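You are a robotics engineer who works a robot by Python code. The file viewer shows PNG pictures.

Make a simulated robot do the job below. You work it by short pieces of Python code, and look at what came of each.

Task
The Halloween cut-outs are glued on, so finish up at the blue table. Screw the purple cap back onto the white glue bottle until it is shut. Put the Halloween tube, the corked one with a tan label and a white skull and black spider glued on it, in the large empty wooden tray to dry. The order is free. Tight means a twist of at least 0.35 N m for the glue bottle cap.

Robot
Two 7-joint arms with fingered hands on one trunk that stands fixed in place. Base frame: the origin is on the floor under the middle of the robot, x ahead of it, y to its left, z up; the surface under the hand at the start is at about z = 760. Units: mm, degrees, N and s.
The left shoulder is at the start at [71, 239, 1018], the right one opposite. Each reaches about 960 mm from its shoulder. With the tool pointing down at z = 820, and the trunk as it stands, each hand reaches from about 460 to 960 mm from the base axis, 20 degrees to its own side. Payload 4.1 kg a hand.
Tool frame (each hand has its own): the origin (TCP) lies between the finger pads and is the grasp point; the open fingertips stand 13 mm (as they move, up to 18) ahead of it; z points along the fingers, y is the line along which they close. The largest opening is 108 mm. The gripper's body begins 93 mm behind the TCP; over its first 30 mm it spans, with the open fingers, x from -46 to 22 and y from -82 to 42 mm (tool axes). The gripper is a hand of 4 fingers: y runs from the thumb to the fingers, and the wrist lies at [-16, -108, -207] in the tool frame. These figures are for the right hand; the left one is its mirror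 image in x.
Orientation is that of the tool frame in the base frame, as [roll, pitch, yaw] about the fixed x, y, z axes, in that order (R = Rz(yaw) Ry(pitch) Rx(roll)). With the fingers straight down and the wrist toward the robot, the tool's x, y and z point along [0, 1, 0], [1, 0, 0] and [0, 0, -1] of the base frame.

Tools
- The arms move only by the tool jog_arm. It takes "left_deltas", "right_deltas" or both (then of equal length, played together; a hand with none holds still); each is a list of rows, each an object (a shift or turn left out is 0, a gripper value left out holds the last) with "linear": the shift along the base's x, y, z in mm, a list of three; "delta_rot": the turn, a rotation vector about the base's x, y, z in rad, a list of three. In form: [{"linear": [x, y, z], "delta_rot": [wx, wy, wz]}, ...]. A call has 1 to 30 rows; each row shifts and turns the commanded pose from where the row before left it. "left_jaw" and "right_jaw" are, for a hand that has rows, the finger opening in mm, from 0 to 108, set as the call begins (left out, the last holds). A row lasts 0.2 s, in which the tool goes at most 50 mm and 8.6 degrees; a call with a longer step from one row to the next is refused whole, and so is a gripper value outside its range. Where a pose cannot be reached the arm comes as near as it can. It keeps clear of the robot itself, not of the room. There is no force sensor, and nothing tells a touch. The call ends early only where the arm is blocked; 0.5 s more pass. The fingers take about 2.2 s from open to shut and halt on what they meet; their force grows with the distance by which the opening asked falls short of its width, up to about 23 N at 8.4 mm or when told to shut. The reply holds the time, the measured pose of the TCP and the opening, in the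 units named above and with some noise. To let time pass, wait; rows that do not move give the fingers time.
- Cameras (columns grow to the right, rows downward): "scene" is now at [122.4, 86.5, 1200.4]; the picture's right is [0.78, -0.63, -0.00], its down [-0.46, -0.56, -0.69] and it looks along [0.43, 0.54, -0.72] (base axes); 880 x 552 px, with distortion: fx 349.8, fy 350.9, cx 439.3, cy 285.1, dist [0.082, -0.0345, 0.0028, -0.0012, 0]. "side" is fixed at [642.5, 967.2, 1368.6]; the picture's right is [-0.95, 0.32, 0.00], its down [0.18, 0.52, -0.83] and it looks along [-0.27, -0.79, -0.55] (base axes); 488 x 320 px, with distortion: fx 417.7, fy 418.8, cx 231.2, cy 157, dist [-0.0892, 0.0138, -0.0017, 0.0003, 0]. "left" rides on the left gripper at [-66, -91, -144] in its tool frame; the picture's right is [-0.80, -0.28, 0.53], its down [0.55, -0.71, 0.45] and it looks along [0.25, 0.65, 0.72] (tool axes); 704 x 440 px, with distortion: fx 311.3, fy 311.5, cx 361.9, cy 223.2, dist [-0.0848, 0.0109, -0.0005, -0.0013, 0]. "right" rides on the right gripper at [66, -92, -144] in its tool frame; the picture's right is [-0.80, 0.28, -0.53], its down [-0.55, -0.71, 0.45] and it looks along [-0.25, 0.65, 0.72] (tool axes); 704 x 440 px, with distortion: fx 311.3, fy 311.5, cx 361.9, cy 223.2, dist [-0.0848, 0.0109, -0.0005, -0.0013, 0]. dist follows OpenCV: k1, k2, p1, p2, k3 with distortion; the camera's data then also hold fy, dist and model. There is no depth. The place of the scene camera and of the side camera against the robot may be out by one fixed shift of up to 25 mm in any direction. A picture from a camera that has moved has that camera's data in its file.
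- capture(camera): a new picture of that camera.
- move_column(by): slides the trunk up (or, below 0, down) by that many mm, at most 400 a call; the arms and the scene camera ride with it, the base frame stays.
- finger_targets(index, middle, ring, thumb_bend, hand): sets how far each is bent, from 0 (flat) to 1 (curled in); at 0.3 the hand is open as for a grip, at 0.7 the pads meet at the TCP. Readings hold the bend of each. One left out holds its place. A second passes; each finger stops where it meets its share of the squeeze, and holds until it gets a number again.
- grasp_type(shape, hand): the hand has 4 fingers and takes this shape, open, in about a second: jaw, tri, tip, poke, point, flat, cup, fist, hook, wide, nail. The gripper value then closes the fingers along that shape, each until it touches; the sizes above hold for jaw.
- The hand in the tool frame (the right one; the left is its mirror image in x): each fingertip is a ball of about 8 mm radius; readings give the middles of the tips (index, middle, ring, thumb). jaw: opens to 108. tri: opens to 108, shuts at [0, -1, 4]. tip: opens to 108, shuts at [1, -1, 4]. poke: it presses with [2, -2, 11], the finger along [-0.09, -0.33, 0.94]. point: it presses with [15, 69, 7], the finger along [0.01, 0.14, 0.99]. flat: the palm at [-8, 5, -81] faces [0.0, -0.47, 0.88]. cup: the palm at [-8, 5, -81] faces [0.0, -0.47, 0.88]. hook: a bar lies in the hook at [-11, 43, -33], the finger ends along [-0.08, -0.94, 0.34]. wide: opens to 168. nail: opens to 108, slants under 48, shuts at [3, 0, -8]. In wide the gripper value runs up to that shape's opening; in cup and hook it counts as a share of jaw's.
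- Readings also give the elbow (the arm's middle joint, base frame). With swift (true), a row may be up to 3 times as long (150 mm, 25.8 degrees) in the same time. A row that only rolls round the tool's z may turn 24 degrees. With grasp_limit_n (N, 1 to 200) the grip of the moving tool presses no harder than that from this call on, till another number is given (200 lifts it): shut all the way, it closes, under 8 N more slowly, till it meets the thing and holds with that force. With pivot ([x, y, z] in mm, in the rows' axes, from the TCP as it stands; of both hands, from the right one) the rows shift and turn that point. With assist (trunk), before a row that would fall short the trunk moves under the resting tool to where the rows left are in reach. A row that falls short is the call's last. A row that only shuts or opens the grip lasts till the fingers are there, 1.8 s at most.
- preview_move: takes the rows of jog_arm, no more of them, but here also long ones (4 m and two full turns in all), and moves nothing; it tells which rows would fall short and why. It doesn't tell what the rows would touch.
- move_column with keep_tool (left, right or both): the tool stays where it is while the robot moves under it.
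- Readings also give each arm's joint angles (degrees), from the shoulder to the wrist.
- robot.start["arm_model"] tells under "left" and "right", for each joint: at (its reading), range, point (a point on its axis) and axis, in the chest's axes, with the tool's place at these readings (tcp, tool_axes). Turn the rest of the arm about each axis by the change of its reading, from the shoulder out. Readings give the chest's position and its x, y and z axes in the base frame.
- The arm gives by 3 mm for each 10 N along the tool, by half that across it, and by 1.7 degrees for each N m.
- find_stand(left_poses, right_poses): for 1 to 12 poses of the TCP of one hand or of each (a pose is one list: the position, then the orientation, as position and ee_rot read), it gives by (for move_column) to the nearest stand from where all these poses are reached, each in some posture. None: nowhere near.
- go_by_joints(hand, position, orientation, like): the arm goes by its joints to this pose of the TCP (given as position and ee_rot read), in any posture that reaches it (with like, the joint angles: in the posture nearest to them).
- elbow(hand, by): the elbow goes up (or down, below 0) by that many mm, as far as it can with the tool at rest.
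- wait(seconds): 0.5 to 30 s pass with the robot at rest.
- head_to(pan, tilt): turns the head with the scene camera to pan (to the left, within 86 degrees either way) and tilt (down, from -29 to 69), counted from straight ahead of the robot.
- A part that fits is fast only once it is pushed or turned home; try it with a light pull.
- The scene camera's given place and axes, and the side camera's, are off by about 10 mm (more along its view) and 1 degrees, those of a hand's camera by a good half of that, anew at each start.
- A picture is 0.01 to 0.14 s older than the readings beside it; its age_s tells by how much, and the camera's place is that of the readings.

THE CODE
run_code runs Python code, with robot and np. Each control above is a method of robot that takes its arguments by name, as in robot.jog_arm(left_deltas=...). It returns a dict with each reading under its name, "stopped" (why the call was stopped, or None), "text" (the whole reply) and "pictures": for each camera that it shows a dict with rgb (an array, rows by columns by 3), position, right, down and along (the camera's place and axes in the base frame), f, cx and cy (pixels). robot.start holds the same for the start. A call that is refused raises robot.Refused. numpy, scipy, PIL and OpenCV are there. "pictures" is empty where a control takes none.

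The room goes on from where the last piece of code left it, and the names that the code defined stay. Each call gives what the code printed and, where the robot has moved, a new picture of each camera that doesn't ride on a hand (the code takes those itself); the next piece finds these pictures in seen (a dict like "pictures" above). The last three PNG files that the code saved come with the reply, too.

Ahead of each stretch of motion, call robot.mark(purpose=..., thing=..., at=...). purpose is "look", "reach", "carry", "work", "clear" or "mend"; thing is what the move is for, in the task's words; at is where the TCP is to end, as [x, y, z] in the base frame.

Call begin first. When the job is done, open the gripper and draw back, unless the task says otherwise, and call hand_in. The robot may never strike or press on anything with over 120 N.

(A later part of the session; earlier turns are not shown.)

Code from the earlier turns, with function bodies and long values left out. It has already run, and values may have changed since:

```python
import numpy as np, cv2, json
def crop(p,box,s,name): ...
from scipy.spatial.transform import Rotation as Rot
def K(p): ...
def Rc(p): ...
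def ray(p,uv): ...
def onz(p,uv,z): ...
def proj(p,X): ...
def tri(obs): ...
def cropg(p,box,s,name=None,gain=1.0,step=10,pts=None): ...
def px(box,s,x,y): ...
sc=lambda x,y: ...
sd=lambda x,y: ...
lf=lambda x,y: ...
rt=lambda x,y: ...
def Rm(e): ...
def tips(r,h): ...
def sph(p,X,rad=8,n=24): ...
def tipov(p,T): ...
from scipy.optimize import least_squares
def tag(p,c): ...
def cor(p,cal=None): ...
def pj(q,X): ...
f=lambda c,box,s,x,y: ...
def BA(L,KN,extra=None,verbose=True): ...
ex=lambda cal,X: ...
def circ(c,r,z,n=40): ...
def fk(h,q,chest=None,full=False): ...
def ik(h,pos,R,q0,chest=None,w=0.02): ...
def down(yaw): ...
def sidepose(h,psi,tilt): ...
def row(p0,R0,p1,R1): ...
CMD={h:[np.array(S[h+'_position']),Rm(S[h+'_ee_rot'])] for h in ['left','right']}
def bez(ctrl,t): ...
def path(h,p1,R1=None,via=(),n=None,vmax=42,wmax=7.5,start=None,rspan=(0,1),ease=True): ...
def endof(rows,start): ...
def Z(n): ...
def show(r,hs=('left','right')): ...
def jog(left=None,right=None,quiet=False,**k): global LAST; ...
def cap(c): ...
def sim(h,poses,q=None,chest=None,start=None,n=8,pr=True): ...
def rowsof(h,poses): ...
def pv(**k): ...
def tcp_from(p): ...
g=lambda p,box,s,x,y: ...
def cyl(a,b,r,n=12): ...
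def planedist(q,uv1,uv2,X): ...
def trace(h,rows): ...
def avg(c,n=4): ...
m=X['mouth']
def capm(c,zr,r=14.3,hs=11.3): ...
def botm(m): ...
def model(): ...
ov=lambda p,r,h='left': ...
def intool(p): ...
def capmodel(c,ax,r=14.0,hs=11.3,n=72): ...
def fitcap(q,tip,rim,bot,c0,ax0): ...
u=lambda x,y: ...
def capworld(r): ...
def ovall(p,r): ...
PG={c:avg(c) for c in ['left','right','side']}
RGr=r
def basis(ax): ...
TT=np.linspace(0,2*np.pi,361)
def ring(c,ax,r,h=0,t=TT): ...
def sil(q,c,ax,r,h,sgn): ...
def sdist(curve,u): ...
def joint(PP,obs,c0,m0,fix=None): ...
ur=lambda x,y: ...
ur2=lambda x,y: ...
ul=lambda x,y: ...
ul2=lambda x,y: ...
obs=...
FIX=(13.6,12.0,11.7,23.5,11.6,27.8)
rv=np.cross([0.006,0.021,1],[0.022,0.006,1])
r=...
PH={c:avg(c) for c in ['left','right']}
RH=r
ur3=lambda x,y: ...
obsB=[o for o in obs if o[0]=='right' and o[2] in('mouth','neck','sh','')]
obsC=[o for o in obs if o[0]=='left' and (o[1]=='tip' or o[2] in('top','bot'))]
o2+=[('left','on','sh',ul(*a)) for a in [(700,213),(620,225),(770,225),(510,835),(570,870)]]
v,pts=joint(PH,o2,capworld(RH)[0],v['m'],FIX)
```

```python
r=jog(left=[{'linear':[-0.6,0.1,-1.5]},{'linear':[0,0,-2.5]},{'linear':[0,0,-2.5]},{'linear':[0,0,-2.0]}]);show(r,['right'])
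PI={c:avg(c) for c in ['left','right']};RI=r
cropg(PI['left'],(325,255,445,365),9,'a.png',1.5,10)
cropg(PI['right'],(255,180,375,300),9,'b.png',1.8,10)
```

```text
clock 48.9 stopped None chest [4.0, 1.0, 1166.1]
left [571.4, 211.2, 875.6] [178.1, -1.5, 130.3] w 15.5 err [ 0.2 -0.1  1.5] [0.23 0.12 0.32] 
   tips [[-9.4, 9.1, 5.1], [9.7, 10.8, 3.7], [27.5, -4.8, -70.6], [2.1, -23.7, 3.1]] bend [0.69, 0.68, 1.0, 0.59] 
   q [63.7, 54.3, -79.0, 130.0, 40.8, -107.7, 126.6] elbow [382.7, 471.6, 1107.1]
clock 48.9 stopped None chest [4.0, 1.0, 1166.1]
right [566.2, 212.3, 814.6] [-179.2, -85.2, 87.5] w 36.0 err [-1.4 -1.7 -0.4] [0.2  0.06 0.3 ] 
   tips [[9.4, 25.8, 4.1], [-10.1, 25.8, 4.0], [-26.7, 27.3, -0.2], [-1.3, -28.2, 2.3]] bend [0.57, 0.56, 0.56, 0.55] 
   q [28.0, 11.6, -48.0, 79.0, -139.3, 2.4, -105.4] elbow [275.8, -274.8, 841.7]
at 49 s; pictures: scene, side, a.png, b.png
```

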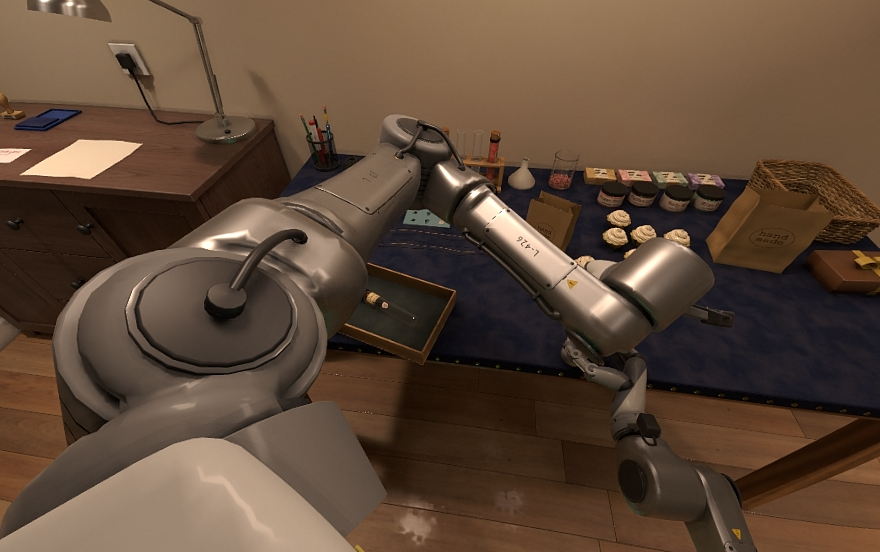

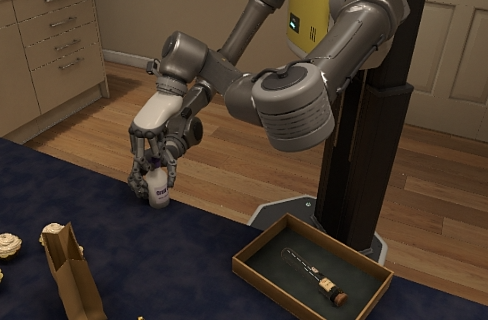

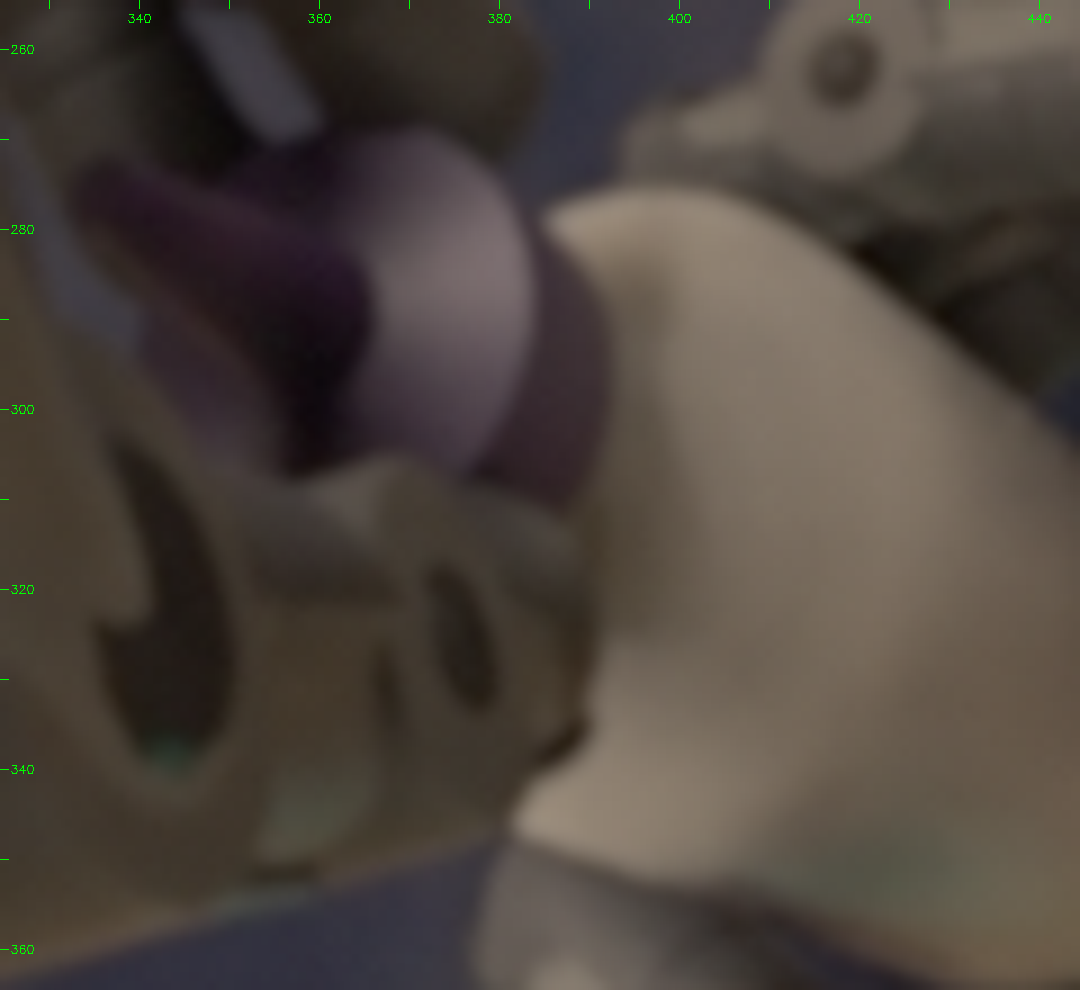

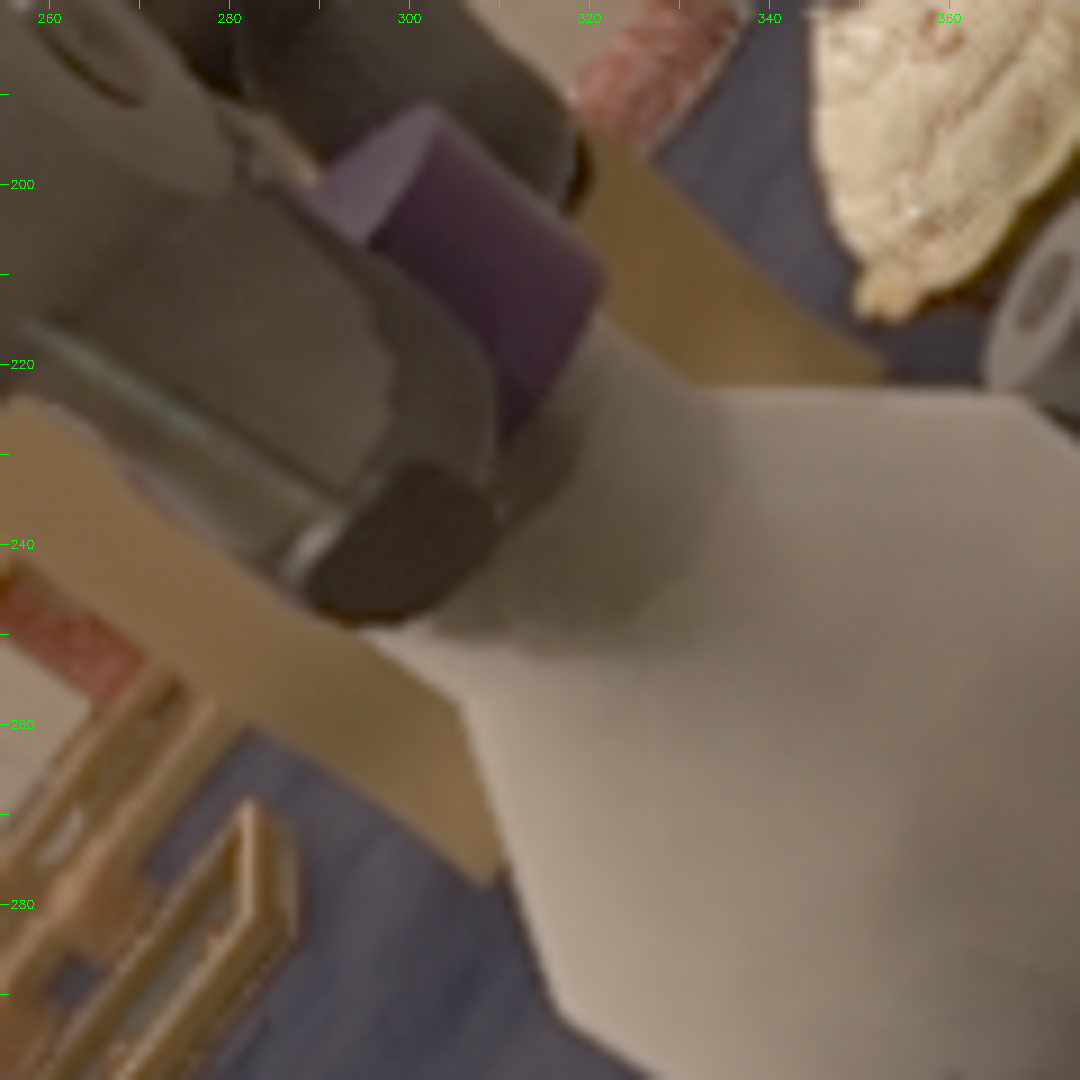

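```python
dB=np.array([0,0.5])
o3=[(a,b,c,np.array(d)+dB) for a,b,c,d in obsB if c!='mouth']
o3+=[('right','+','top',ur3(432,103)),('right','+','bot',ur3(606,268)),('right','-','top',ur3(122,472))]+[('right','on','bot',ur3(*a)) for a in [(590,320),(550,390),(510,445)]]+[('right','on','top',ur3(*a)) for a in [(412,175),(375,235)]]
o3+=[('left','tip','',ul(108,185))]+[('left','on','top',ul(*a)) for a in [(535,300),(515,205),(440,130),(515,395),(475,460),(140,340),(330,135)]]+[('left','on','bot',ul(*a)) for a in [(611,370),(597,285),(590,465),(567,510)]]
o3+=[('left','on','sh',ul(*a)) for a in [(665,185),(580,197),(745,200),(530,843),(600,872)]]
v3,pts=joint(PI,o3,capworld(RI)[0],v['m'],FIX)
cropg(PI['left'],(325,255,485,380),7,'a.png',1.5,10,pts=pts['left'])
cropg(PI['right'],(255,180,375,300),9,'b.png',1.8,10,pts=pts['right'])
```

```text
{'c': [567.8, 209.0, 876.2], 'ca': [0.037, -0.091, 1.0], 'm': [566.4, 209.0, 865.6], 'ma': [-0.012, -0.047, 1.0], 'off': [-0.1, 1.3, -2.1], 'rc': 13.6, 'hs': 12.0, 'rn': 11.7, 'rb': 23.5, 'hn': 11.6, 'hb': 27.8}
[-0.1 -0.2 -0.1 -0.4  0.3 -0.2 -0.1  1.6  0.1  0.1  2.7  2.8 -1.5 -1.9
  0.2  0.3  0.6  1.1  1.5 -2.3 -1.3 -0.3 -0.6  0.2  0.6  1.   0.1 -0.3
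 -0.1 -1.7 -0.8 -0.3 -0.6 -0.1  0.3  0.2  0.2 -0.3  3.2]
mouth - cap bottom [-0.9 -1.1  1.3]
at 49 s; pictures: a.png, b.png
```

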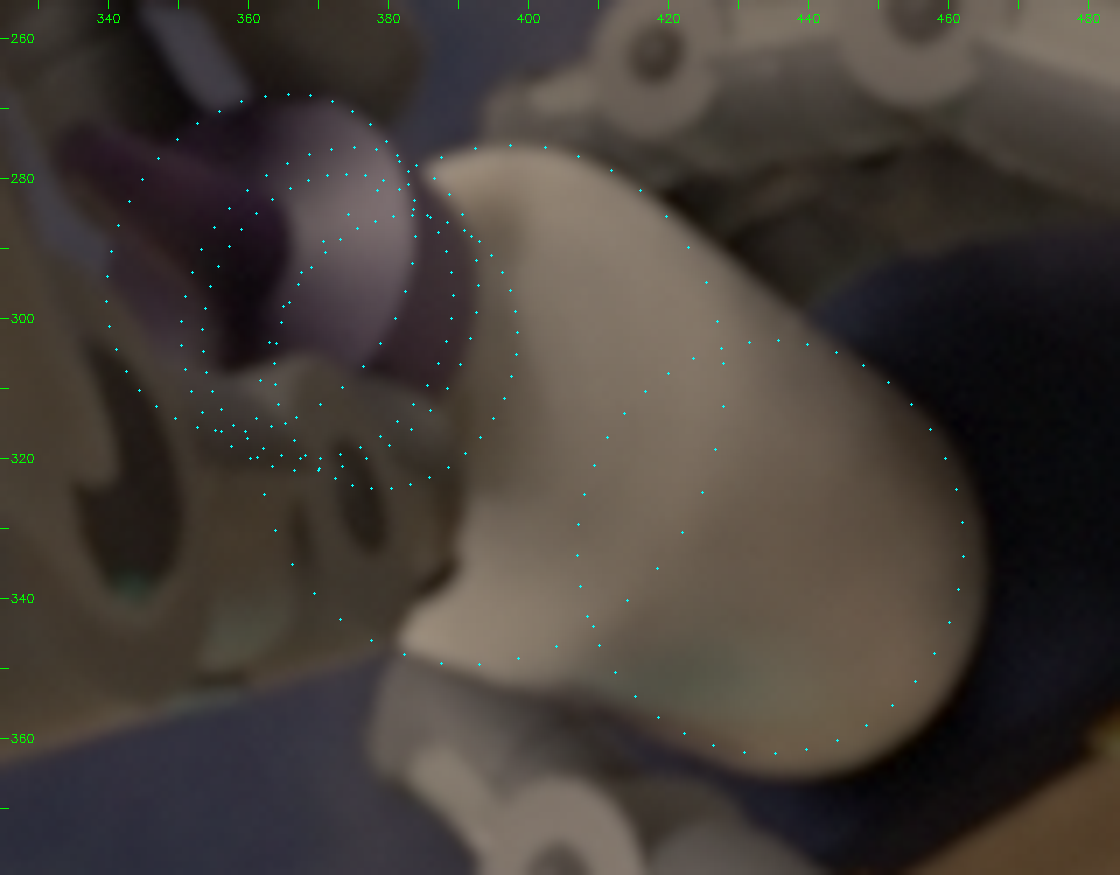

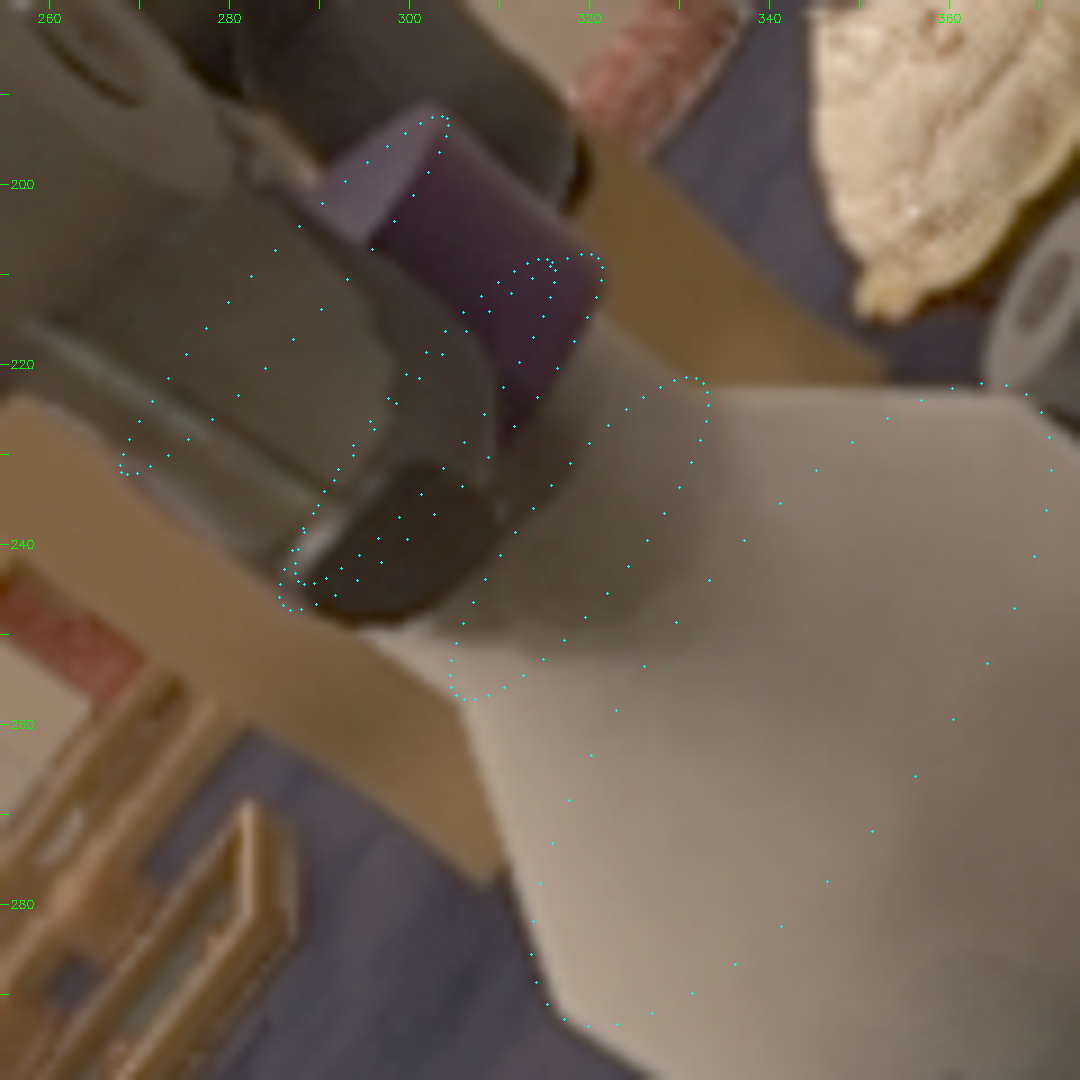

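```python
ul3=lambda x,y:px((325,255),7,x,y)
o3b=o3+[('left','on','base',ul3(*a)) for a in [(988,560),(962,685),(860,765),(790,778)]]
o2b=o2+[('left','on','base',ul3(*a)) for a in [(988,590),(955,710),(860,775),(790,785)]]
for F in [FIX,(13.9,12.6,11.7,23.5,11.6,27.8)]:
    joint(PG,obs,capworld(RGr)[0],v['m'],F);joint(PH,o2b,capworld(RH)[0],v['m'],F);joint(PI,o3b,capworld(RI)[0]+[0,0,1],v['m'],F)
```

```text
{'c': [566.1, 214.3, 890.2], 'ca': [0.006, 0.021, 1.0], 'm': [568.4, 210.3, 866.0], 'ma': [0.031, 0.006, 1.0], 'off': [-0.3, 0.6, -1.8], 'rc': 13.6, 'hs': 12.0, 'rn': 11.7, 'rb': 23.5, 'hn': 11.6, 'hb': 27.8}
[ 2.3  2.  -1.1 -2.1  0.5  0.1 -0.6  0.6 -0.4  0.1  0.2 -1.2 -0.2  0.1
 -0.1  0.7  0.4  0.1 -0.8 -0.7 -0.2 -0.2 -0.5 -0.7  0.3  0.4 -0.5  0.2
  0.3  0.6 -0.2 -0.5  0.1 -0.7 -0.3  0.1 -0.2 -0.7  0.4 -0.4  0.4  0.4
 -0.1  0.3  0.   0.2  0. ]
mouth - cap bottom [  2.3  -3.8 -12.2]
{'c': [568.8, 209.9, 880.7], 'ca': [0.013, -0.019, 1.0], 'm': [567.5, 210.2, 866.0], 'ma': [0.018, -0.01, 1.0], 'off': [-0.8, 1.0, -2.1], 'rc': 13.6, 'hs': 12.0, 'rn': 11.7, 'rb': 23.5, 'hn': 11.6, 'hb': 27.8}
[ 0.6 -0.1 -0.6  0.7 -0.2 -0.1  0.2 -1.1 -0.  -0.  -0.   0.8  0.4  0.3
 -0.3  0.4 -0.  -1.  -0.3 -0.2  0.2 -1.3 -0.2  0.2 -0.4 -0.   2.1  1.9
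 -1.3 -1.2 -0.8 -0.1  1.7  1.1  0.1  0.1  0.4  0.3 -0.1  0.2 -0.7  1.5
 -0.5  1.7 -0.1 -0.6]
mouth - cap bottom [-1.1  0.1 -2.7]
{'c': [567.7, 208.4, 877.0], 'ca': [0.037, -0.092, 1.0], 'm': [567.2, 209.6, 866.1], 'ma': [0.015, -0.006, 1.0], 'off': [-0.2, 0.5, -1.2], 'rc': 13.6, 'hs': 12.0, 'rn': 11.7, 'rb': 23.5, 'hn': 11.6, 'hb': 27.8}
[-0.5 -0.  -0.  -0.5  0.1 -0.3  0.2  1.7  1.   0.   2.5  3.1 -1.8 -1.6
  0.   0.5  0.6  1.1  1.5 -2.3 -1.4 -0.4 -0.7  0.1  0.4  0.7  0.1 -0.3
 -0.4 -2.1 -0.9 -0.5 -0.7 -0.2  0.5  1.1 -0.2 -0.2  3.5  0.1  1.6 -0.1
 -0.5]
mouth - cap bottom [-0.   0.1  1.1]
{'c': [566.2, 215.0, 889.8], 'ca': [0.005, 0.016, 1.0], 'm': [568.5, 210.9, 864.9], 'ma': [0.032, 0.008, 1.0], 'off': [-0.5, 0.8, -2.7], 'rc': 13.9, 'hs': 12.6, 'rn': 11.7, 'rb': 23.5, 'hn': 11.6, 'hb': 27.8}
[ 1.2  0.5 -0.9 -2.5  0.5  0.1 -0.5  0.5 -0.4  0.1  0.2 -1.4 -0.4  0.
 -0.1  0.5  0.4  0.3 -1.6  0.  -0.4 -0.3 -0.6 -0.9  0.3  0.7 -0.5 -0.3
  0.6  0.9 -1.7 -0.9 -0.3 -1.2 -0.9  0.1 -0.1 -0.5  0.4 -0.4  0.8  0.8
  0.2  0.5  0.2  0.3 -0. ]
mouth - cap bottom [  2.4  -3.9 -12.3]
{'c': [568.9, 210.5, 880.4], 'ca': [0.009, -0.022, 1.0], 'm': [567.7, 210.8, 865.1], 'ma': [0.02, -0.007, 1.0], 'off': [-1.2, 1.0, -2.8], 'rc': 13.9, 'hs': 12.6, 'rn': 11.7, 'rb': 23.5, 'hn': 11.6, 'hb': 27.8}
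[ 0.6  0.1 -0.4  0.6 -0.3 -0.   0.3 -1.3 -0.4 -0.1  0.   0.4  0.3  0.7
 -0.7  0.3  0.3 -0.9 -0.9  0.2  0.6 -2.8 -0.6 -0.2 -0.8 -0.4  1.2  0.4
 -0.9 -1.8 -1.1  0.4 -0.   0.7 -0.2 -0.2  0.   0.6  0.2  0.5 -0.4  1.8
 -0.3  1.7 -0.1 -0.6]
mouth - cap bottom [-1.1  0.  -2.7]
{'c': [567.9, 209.3, 876.3], 'ca': [0.029, -0.09, 1.0], 'm': [567.4, 210.2, 865.0], 'ma': [0.016, -0.004, 1.0], 'off': [-0.6, 0.5, -2.2], 'rc': 13.9, 'hs': 12.6, 'rn': 11.7, 'rb': 23.5, 'hn': 11.6, 'hb': 27.8}
[-0.5  0.   0.2 -0.7 -0.3 -0.3  0.3  1.2  0.9  0.4  1.8  2.  -1.2 -1.8
 -1.1  0.8 -0.   0.3  0.6 -1.3 -0.4 -0.8 -0.5  0.3  0.3  0.1  0.3 -0.1
 -1.4 -3.1 -1.5 -1.1 -1.3 -0.8  1.1  1.7  0.3  0.1  3.7  0.2  1.7 -0.2
 -0.5]
mouth - cap bottom [-0.1 -0.2  1.2]
at 49 s; pictures: none, as the robot has not moved
```

```python
r=jog(left=[{'linear':[-0.2,0.8,0.3]},{'linear':[-0.1,0.7,-0.3]}]);show(r,['right'])
PJ={c:avg(c) for c in ['left','right']};RJ=r
cropg(PJ['left'],(325,255,485,380),7,'a.png',1.5,10)
cropg(PJ['right'],(255,180,375,300),9,'b.png',1.8,10)
```

```text
clock 49.8 stopped None chest [3.9, 0.9, 1169.7]
left [571.2, 211.9, 873.5] [178.2, -1.6, 130.3] w 14.7 err [ 0.3 -0.9 -0.6] [0.24 0.27 0.33] 
   tips [[-9.2, 9.3, 5.3], [9.9, 11.8, 4.5], [27.5, -4.8, -70.6], [1.5, -23.9, 3.7]] bend [0.67, 0.66, 1.0, 0.59] 
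   q [65.9, 54.9, -82.7, 129.9, 41.5, -105.3, 128.6] elbow [384.1, 470.8, 1120.6]
clock 49.8 stopped None chest [3.9, 0.9, 1169.7]
right [567.4, 213.1, 817.2] [-179.8, -85.1, 88.0] w 36.1 err [-0.2 -0.9  2.2] [0.1  0.01 0.2 ] 
   tips [[9.4, 25.8, 4.1], [-10.1, 25.8, 4.0], [-26.7, 27.3, -0.2], [-1.3, -28.2, 2.3]] bend [0.57, 0.56, 0.56, 0.55] 
   q [28.2, 11.7, -48.4, 78.6, -139.2, 1.8, -105.2] elbow [277.5, -275.6, 845.2]
at 50 s; pictures: scene, side, a.png, b.png
```

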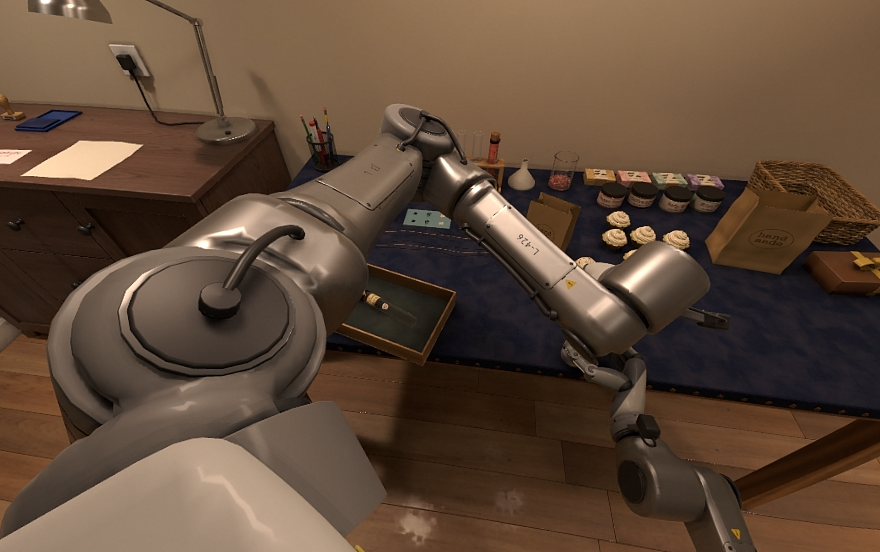

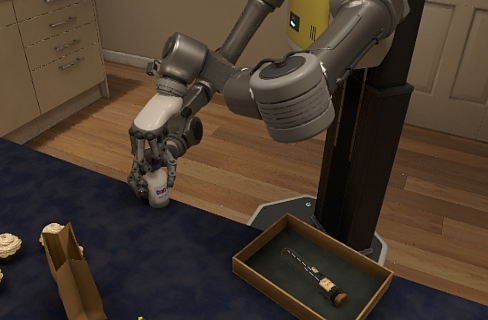

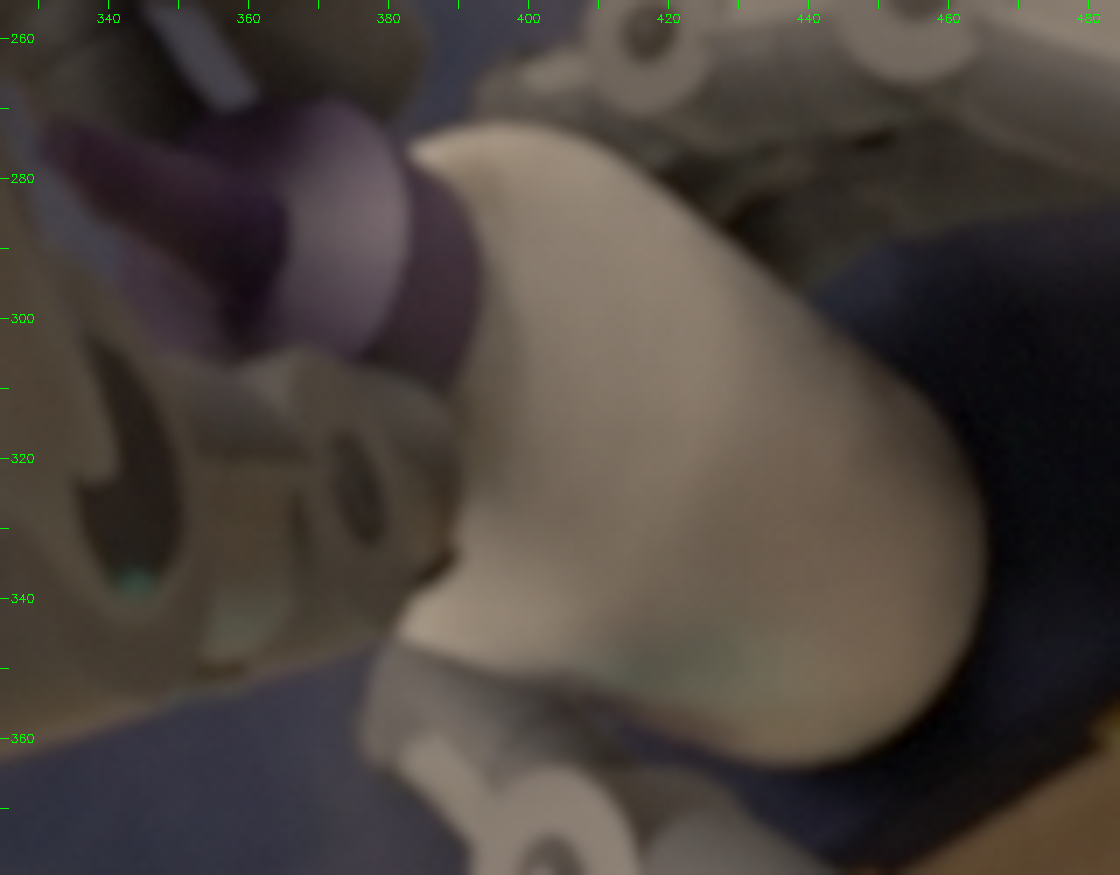

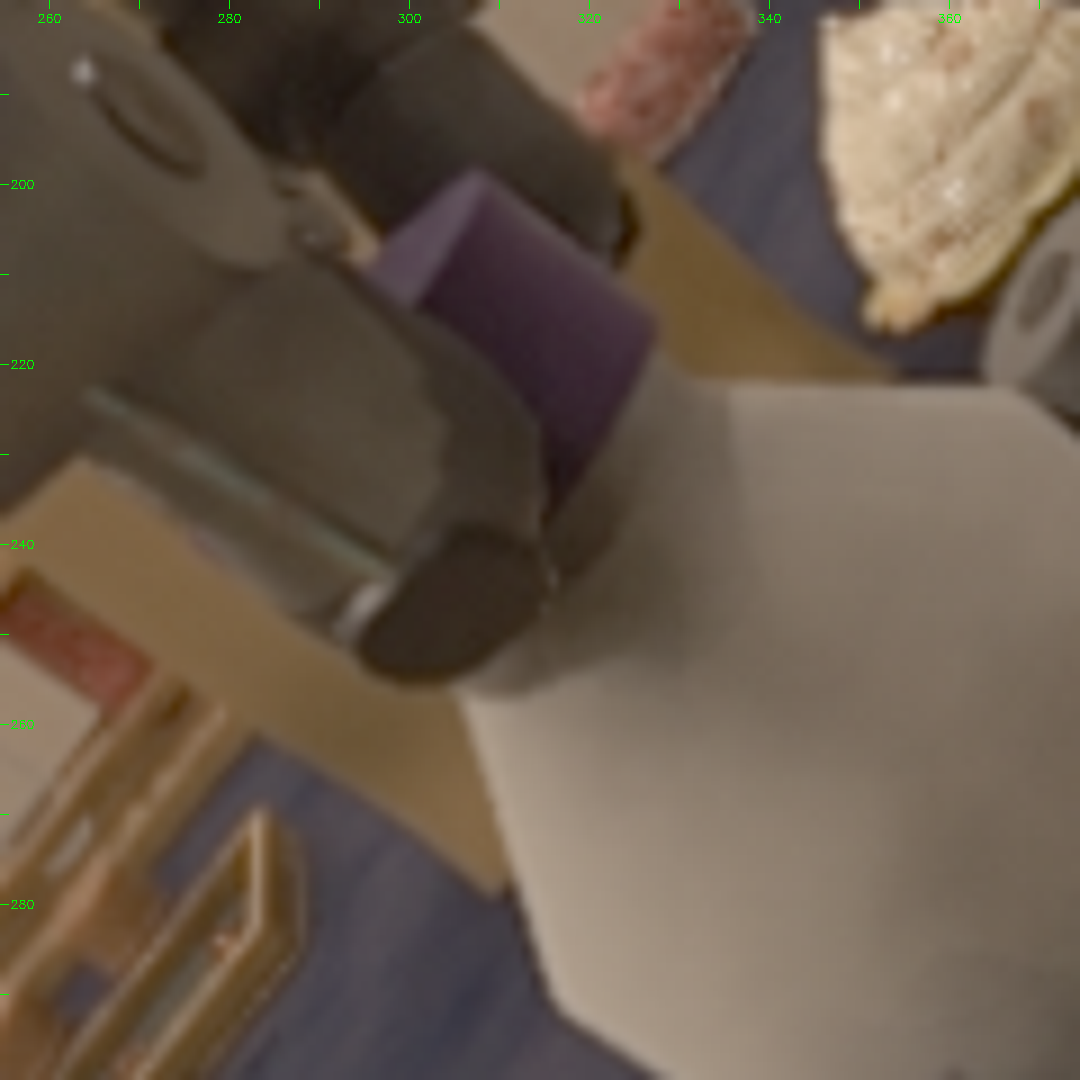

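```python
AX=np.array([0.018,-0.003,1.]);AX/=np.linalg.norm(AX)
cT=np.array([1.2,-4.6,1.7])
def turn(deg,dz=0,n=None,start=None,c=None,pre=0,ease=True):
    p0,R0=start or CMD['left'];c=p0+R0@cT if c is None else c
    n=n or int(np.ceil(abs(deg)/8.3))+(2 if ease else 0)
    w=np.ones(n)
    if ease and n>5: w[[0,-1]]=0.35;w[[1,-2]]=0.75
    s=np.r_[0,np.cumsum(w)/w.sum()];rows=[];pp=p0
    for i in range(1,n+1):
        p=c+Rot.from_rotvec(AX*np.radians(deg*s[i])).as_matrix()@(p0-c)+AX*(dz*s[i]+pre*min(1,i/2))
        rows.append({'linear':(p-pp).tolist(),'delta_rot':(AX*np.radians(deg*(s[i]-s[i-1]))).tolist()});pp=p
    return rows
CMD_before=[x.copy() for x in CMD['left']]
CAXIS=CMD['left'][0]+CMD['left'][1]@cT+[0,-0.5,0];print(CAXIS)
rows=turn(-100,-0.8,c=CAXIS,pre=-1.2)
pv(left_deltas=rows+turn(-115,-0.8,start=endof(rows,CMD['left']),c=CAXIS))
robot.mark(purpose='work',thing='purple cap',at=endof(rows,CMD['left'])[0].tolist())
r=jog(left=rows,left_jaw=0,grasp_limit_n=17);show(r,['right'])
PK={c:avg(c) for c in ['left','right']};RK=r
cropg(PK['left'],(300,230,500,400),5.5,'a.png',1.5,10)
cropg(PK['right'],(240,160,420,340),6,'b.png',1.8,10)
```

```text
[566.58279011 210.34924704 872.26847345]
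Traceback (most recent call last):
  File "code47", line 17, in <module>
    pv(left_deltas=rows+turn(-115,-0.8,start=endof(rows,CMD['left']),c=CAXIS))
    ~~^^^^^^^^^^^^^^^^^^^^^^^^^^^^^^^^^^^^^^^^^^^^^^^^^^^^^^^^^^^^^^^^^^^^^^^^
  File "code10", line 3, in pv
    r=robot.preview_move(**k);print(r['text'].split('\n')[0]);return r
Refused: the rows must be a list of 1 to 30 entries
at 50 s; pictures: none, as the robot has not moved
```

```python
t=pv(left_deltas=rows+turn(-115,-0.8,n=6,start=endof(rows,CMD['left']),c=CAXIS,ease=False))['text']
robot.mark(purpose='work',thing='purple cap',at=endof(rows,CMD['left'])[0].tolist())
r=jog(left=rows,left_jaw=0,grasp_limit_n=17);show(r,['right'])
PK={c:avg(c) for c in ['left','right']};RK=r
cropg(PK['left'],(300,230,500,400),5.5,'a.png',1.5,10)
cropg(PK['right'],(240,160,420,340),6,'b.png',1.8,10)
```

```text
every row is in reach
clock 53.3 stopped None chest [4.7, 1.3, 1167.5]
left [568.8, 206.1, 871.8] [177.7, 0.2, 30.6] w 15.1 err [ 0.5  0.4 -0.3] [-0.3  -0.35  0.62] 
   tips [[-9.1, 10.2, 4.2], [9.8, 11.6, 3.9], [27.5, -4.8, -70.6], [1.5, -23.9, 3.7]] bend [0.68, 0.67, 1.0, 0.58] 
   q [86.2, 74.3, -110.9, 124.0, 65.5, -17.0, 20.8] elbow [324.1, 533.9, 1252.0]
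clock 53.3 stopped None chest [4.7, 1.3, 1167.5]
right [566.3, 215.1, 815.9] [-177.4, -85.0, 85.6] w 36.6 err [-1.3  1.1  0.9] [0.01 0.23 0.19] 
   tips [[9.1, 24.7, 4.3], [-10.1, 25.8, 4.0], [-27.6, 26.0, 0.8], [-1.3, -28.2, 2.3]] bend [0.57, 0.57, 0.57, 0.55] 
   q [28.0, 11.5, -48.3, 78.5, -136.7, 1.8, -107.8] elbow [278.8, -275.6, 843.8]
at 53 s; pictures: scene, side, a.png, b.png
```

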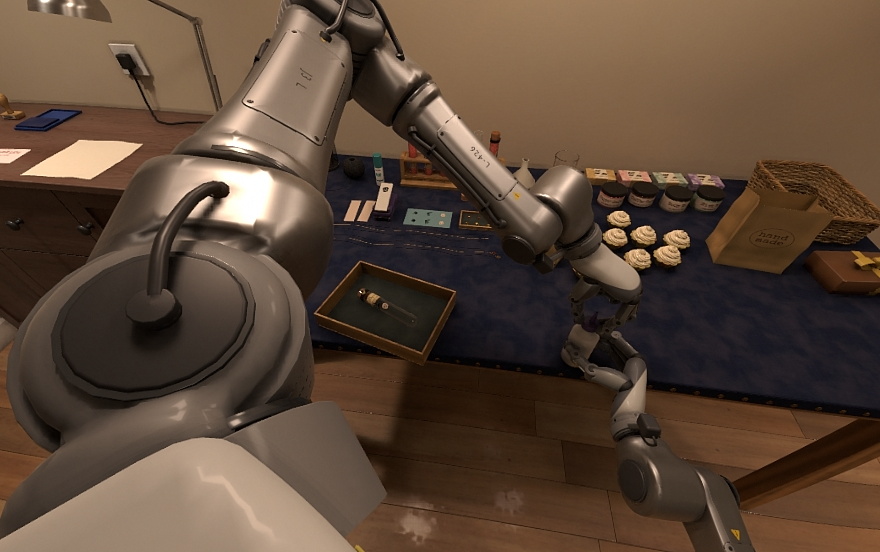

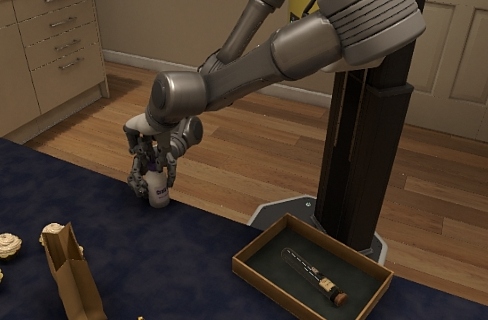

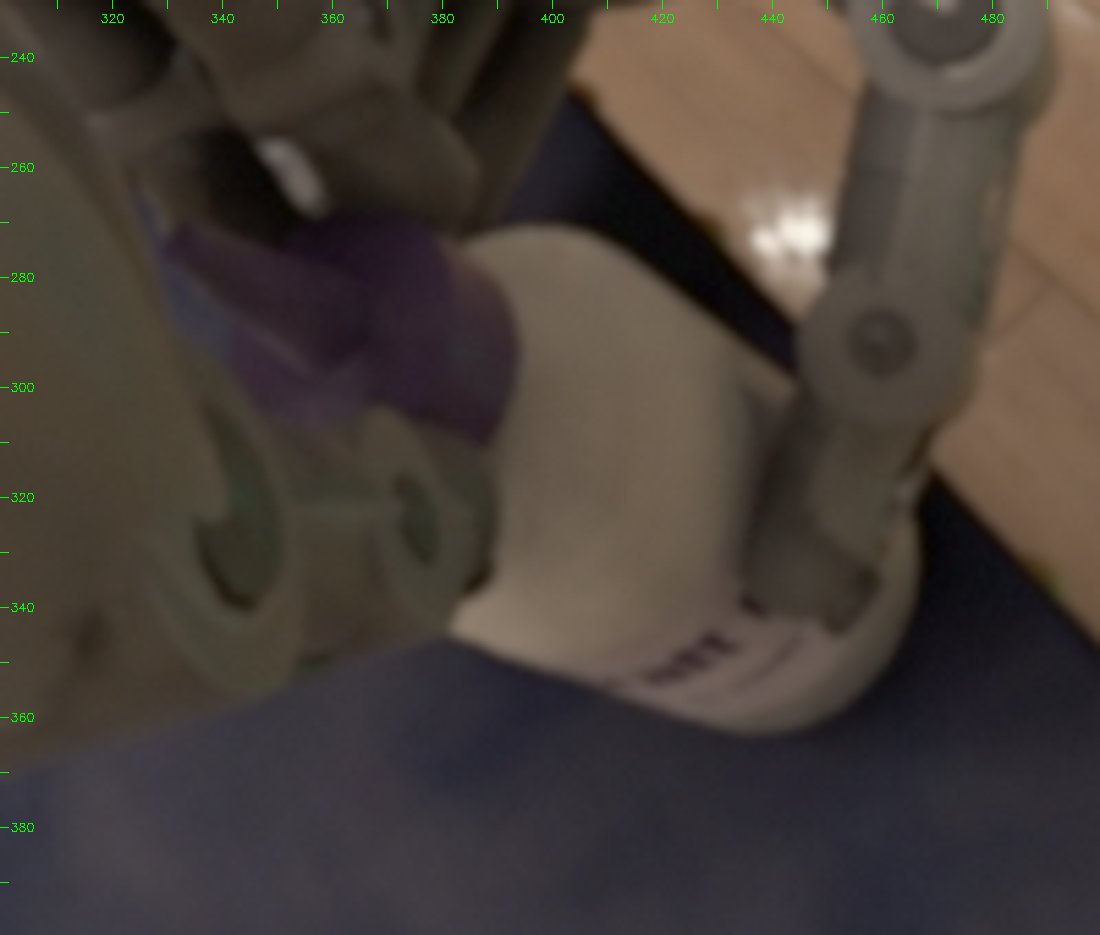

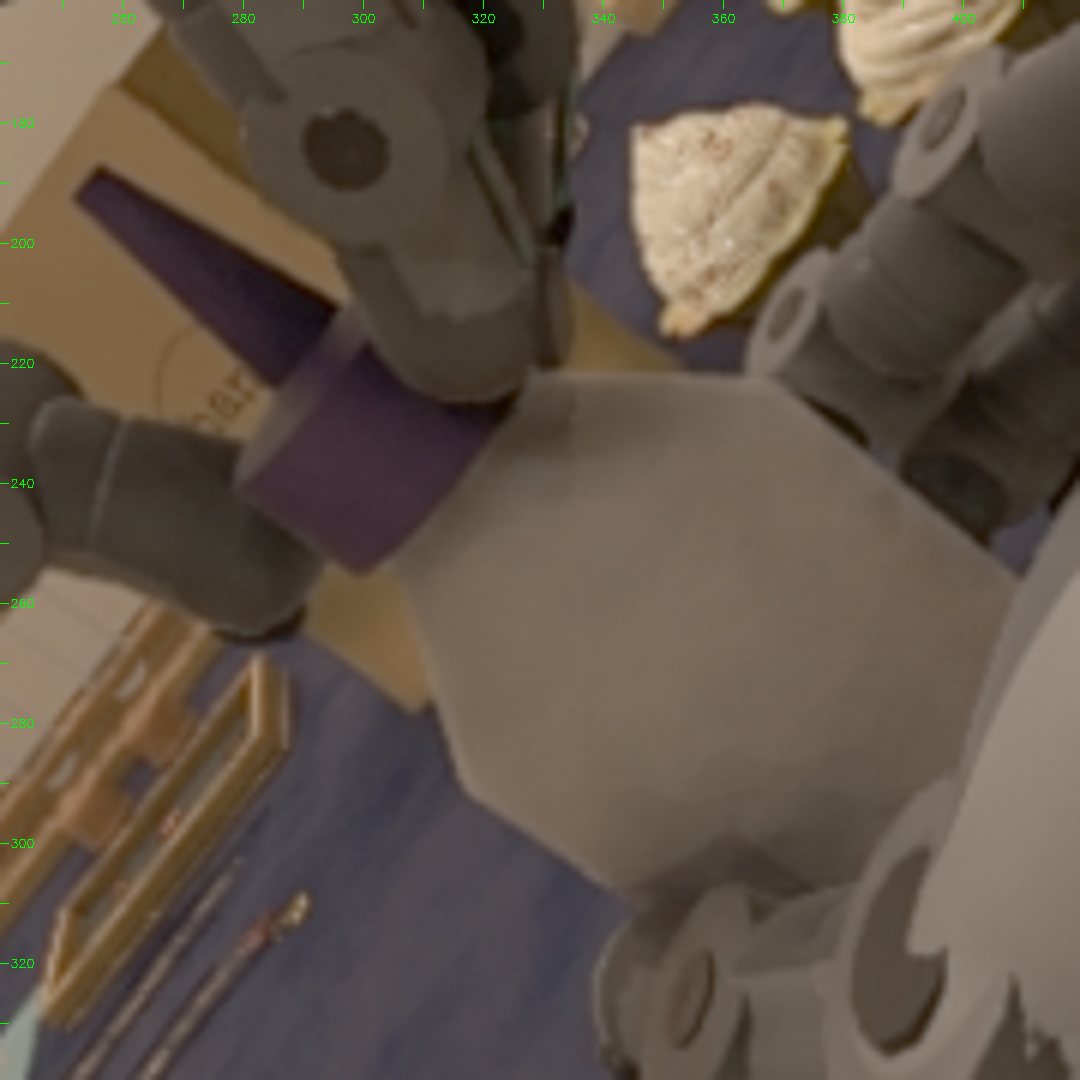

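```python
rows=turn(-115,-0.9,c=CAXIS,pre=-0.6)
t=pv(left_deltas=rows)['text']
if t.startswith('every'):
    robot.mark(purpose='work',thing='purple cap',at=endof(rows,CMD['left'])[0].tolist())
    r=jog(left=rows);show(r,['right'])
    PL={c:avg(c) for c in ['left','right']};RL=r
    cropg(PL['left'],(300,230,500,400),5.5,'a.png',1.5,10)
    cropg(PL['right'],(240,160,420,340),6,'b.png',1.8,10)
```

```text
every row is in reach
clock 57.0 stopped None chest [4.6, 0.4, 1168.1]
left [562.3, 211.6, 868.6] [175.9, -0.9, -84.8] w 15.3 err [ 0.6  0.8 -2.1] [-0.75  0.49  0.2 ] 
   tips [[-10.0, 9.5, 3.9], [9.8, 11.6, 3.9], [27.5, -4.8, -70.6], [1.5, -23.9, 3.7]] bend [0.68, 0.67, 1.0, 0.58] 
   q [81.2, 48.3, -85.4, 87.3, 127.4, -96.9, -122.9] elbow [430.9, 411.5, 1188.3]
clock 57.0 stopped None chest [4.6, 0.4, 1168.1]
right [566.5, 215.0, 815.4] [-177.4, -85.0, 85.6] w 36.2 err [-1.1  1.   0.4] [0.01 0.23 0.19] 
   tips [[9.1, 24.7, 4.3], [-8.8, 26.1, 4.1], [-27.6, 26.0, 0.8], [-1.3, -28.2, 2.3]] bend [0.57, 0.57, 0.57, 0.55] 
   q [27.9, 11.4, -48.4, 78.2, -135.2, 1.6, -109.6] elbow [276.2, -275.8, 841.4]
at 57 s; pictures: scene, side, a.png, b.png
```

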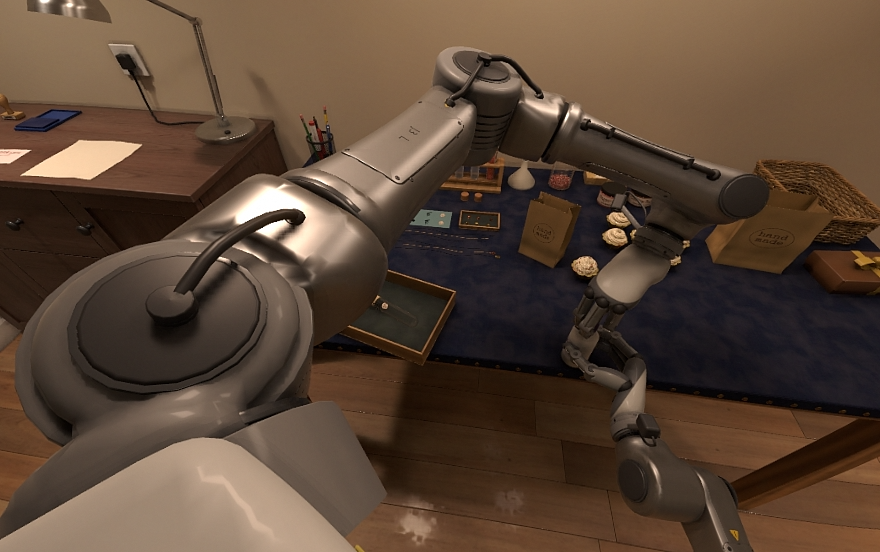

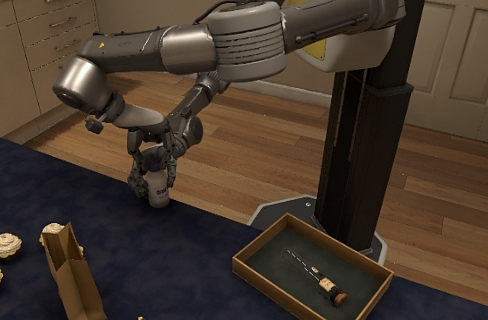

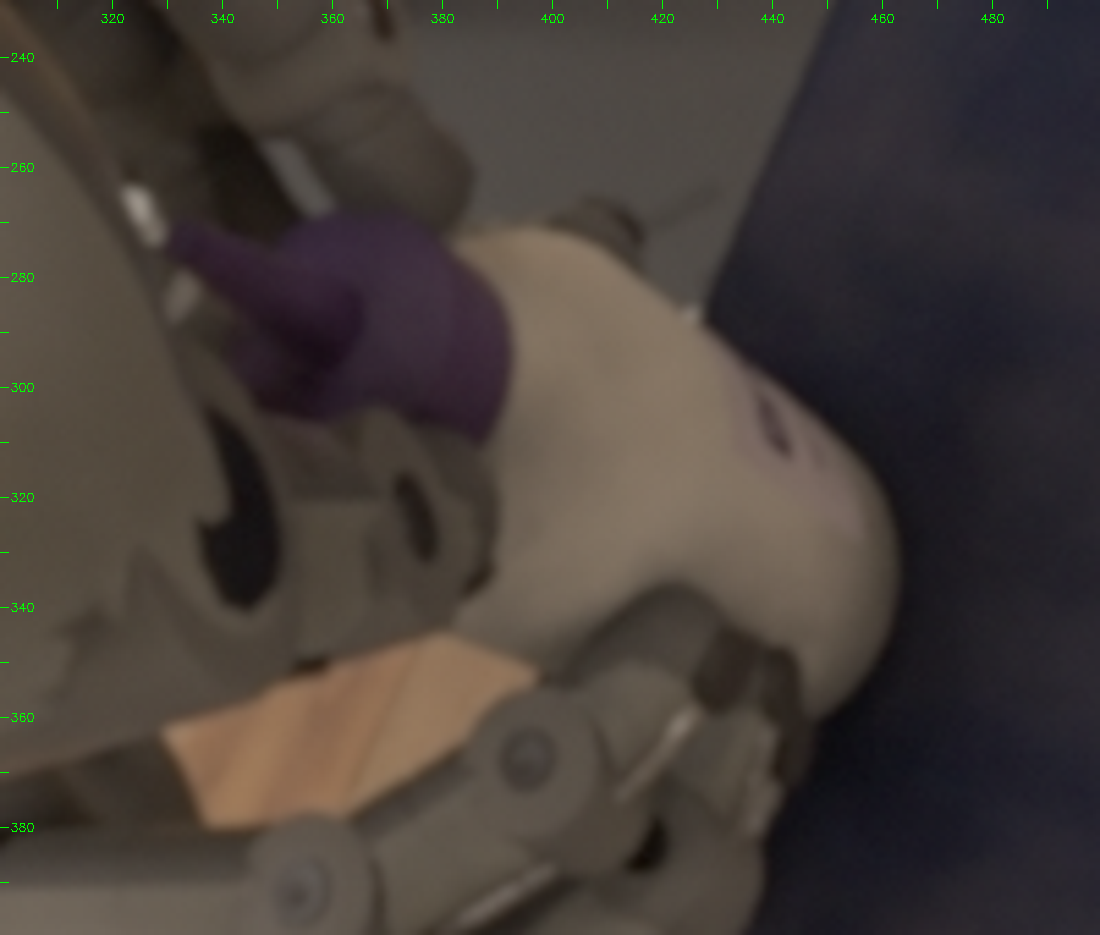

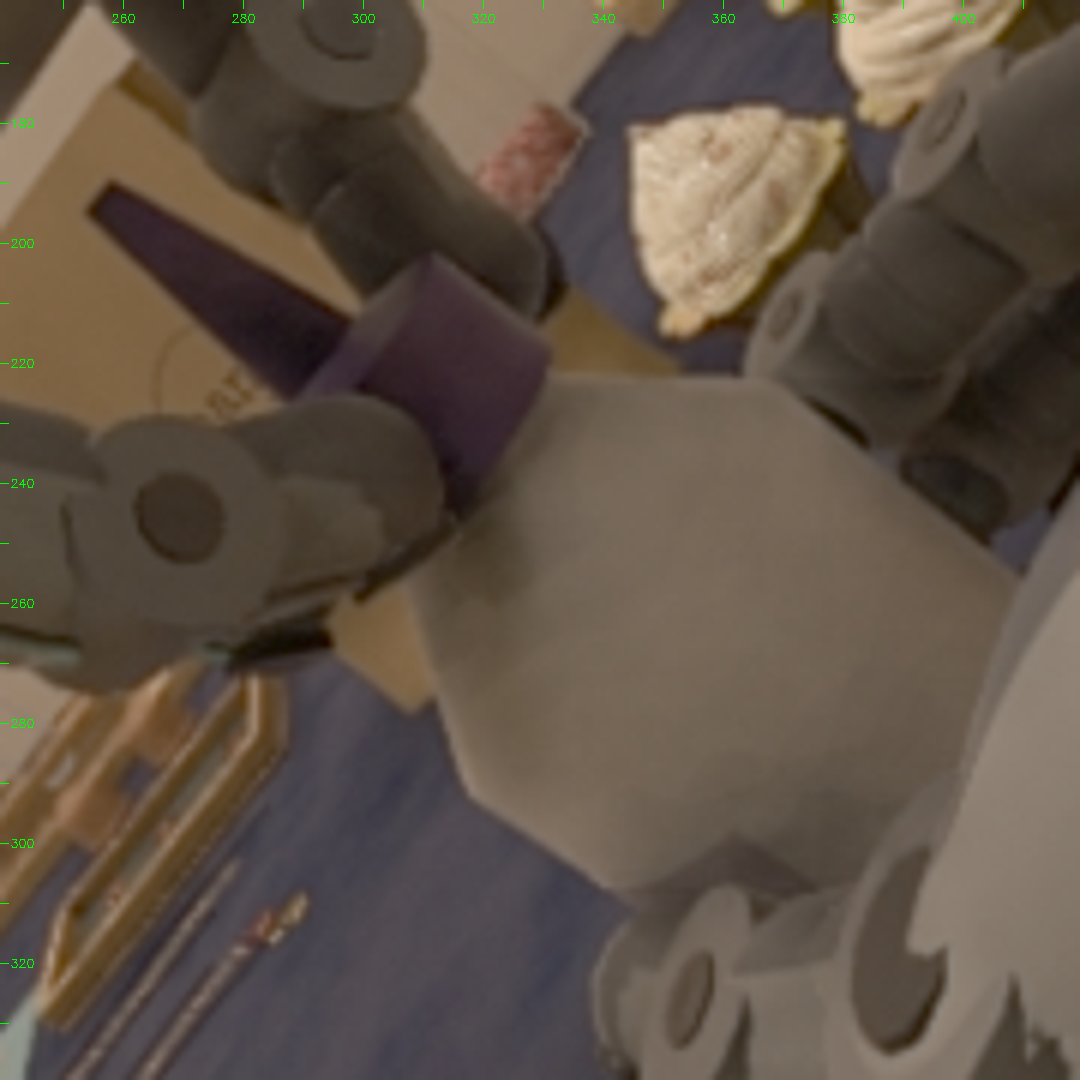

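```python
for d in [40,60,80,100,120]:
    print(d,end=' ');pv(left_deltas=turn(-d,-0.5,c=CAXIS))
q=np.array(RL['left_joint angles']);ch=np.array(RL['chest position'])
for d in range(10,121,10):
    e=endof(turn(-d,0,c=CAXIS),CMD['left']);q,err=ik('left',*e,q,ch);print(d,q.round(),round(err,1),np.round(fk('left',q,ch,True)[2])[[3,5]].tolist())
```

```text
40 every row is in reach
60 every row is in reach
80 every row is in reach
100 left hand would fall short: row 12, 13, 14 (row 12: joint 6, 7 at its end (1 is at the shoulder); short by 1.0 mm and 6.0 degrees; another posture of the arm reaches the last pose; with assist the robot looks for a place from which the rows are in reach)
120 left hand would fall short: row 12, 13, 14, 15, 16 (row 12: joint 6, 7 at its end (1 is at the shoulder); short by 1.0 mm and 7.0 degrees; another posture of the arm reaches the last pose; with assist the robot looks for a place from which the rows are in reach)
10 [  82.   46.  -86.   88.  124. -101. -129.] 0.0 [[439.0, 399.0, 1188.0], [681.0, 186.0, 1071.0]]
20 [  82.   45.  -87.   89.  120. -104. -136.] 0.0 [[443.0, 390.0, 1189.0], [675.0, 167.0, 1071.0]]
30 [  83.   44.  -88.   91.  117. -106. -142.] 0.0 [[445.0, 384.0, 1190.0], [666.0, 150.0, 1071.0]]
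40 [  83.   44.  -89.   94.  112. -107. -149.] 0.0 [[447.0, 380.0, 1191.0], [654.0, 134.0, 1071.0]]
50 [  84.   43.  -90.   97.  108. -108. -155.] 0.0 [[448.0, 378.0, 1193.0], [640.0, 120.0, 1071.0]]
60 [  84.   44.  -91.  101.  103. -109. -161.] 0.0 [[448.0, 378.0, 1195.0], [623.0, 110.0, 1071.0]]
70 [  85.   44.  -92.  105.   98. -109. -168.] 0.0 [[447.0, 380.0, 1198.0], [605.0, 102.0, 1072.0]]
80 [  82.   45.  -90.  112.   90. -112. -169.] 18.2 [[443.0, 389.0, 1182.0], [572.0, 90.0, 1071.0]]
90 [  98.   42. -112.  119.   90.  -94. -169.] 39.2 [[450.0, 350.0, 1268.0], [531.0, 85.0, 1064.0]]
100 [ 120.   27. -144.  125.   88.  -59. -169.] 47.1 [[433.0, 221.0, 1373.0], [498.0, 100.0, 1058.0]]
110 [ 119.   28. -144.  128.   77.  -61. -169.] 49.8 [[435.0, 235.0, 1369.0], [478.0, 102.0, 1055.0]]
120 [ 117.   30. -144.  131.   67.  -65. -169.] 56.7 [[437.0, 249.0, 1363.0], [456.0, 104.0, 1052.0]]
at 57 s; pictures: scene, side
```

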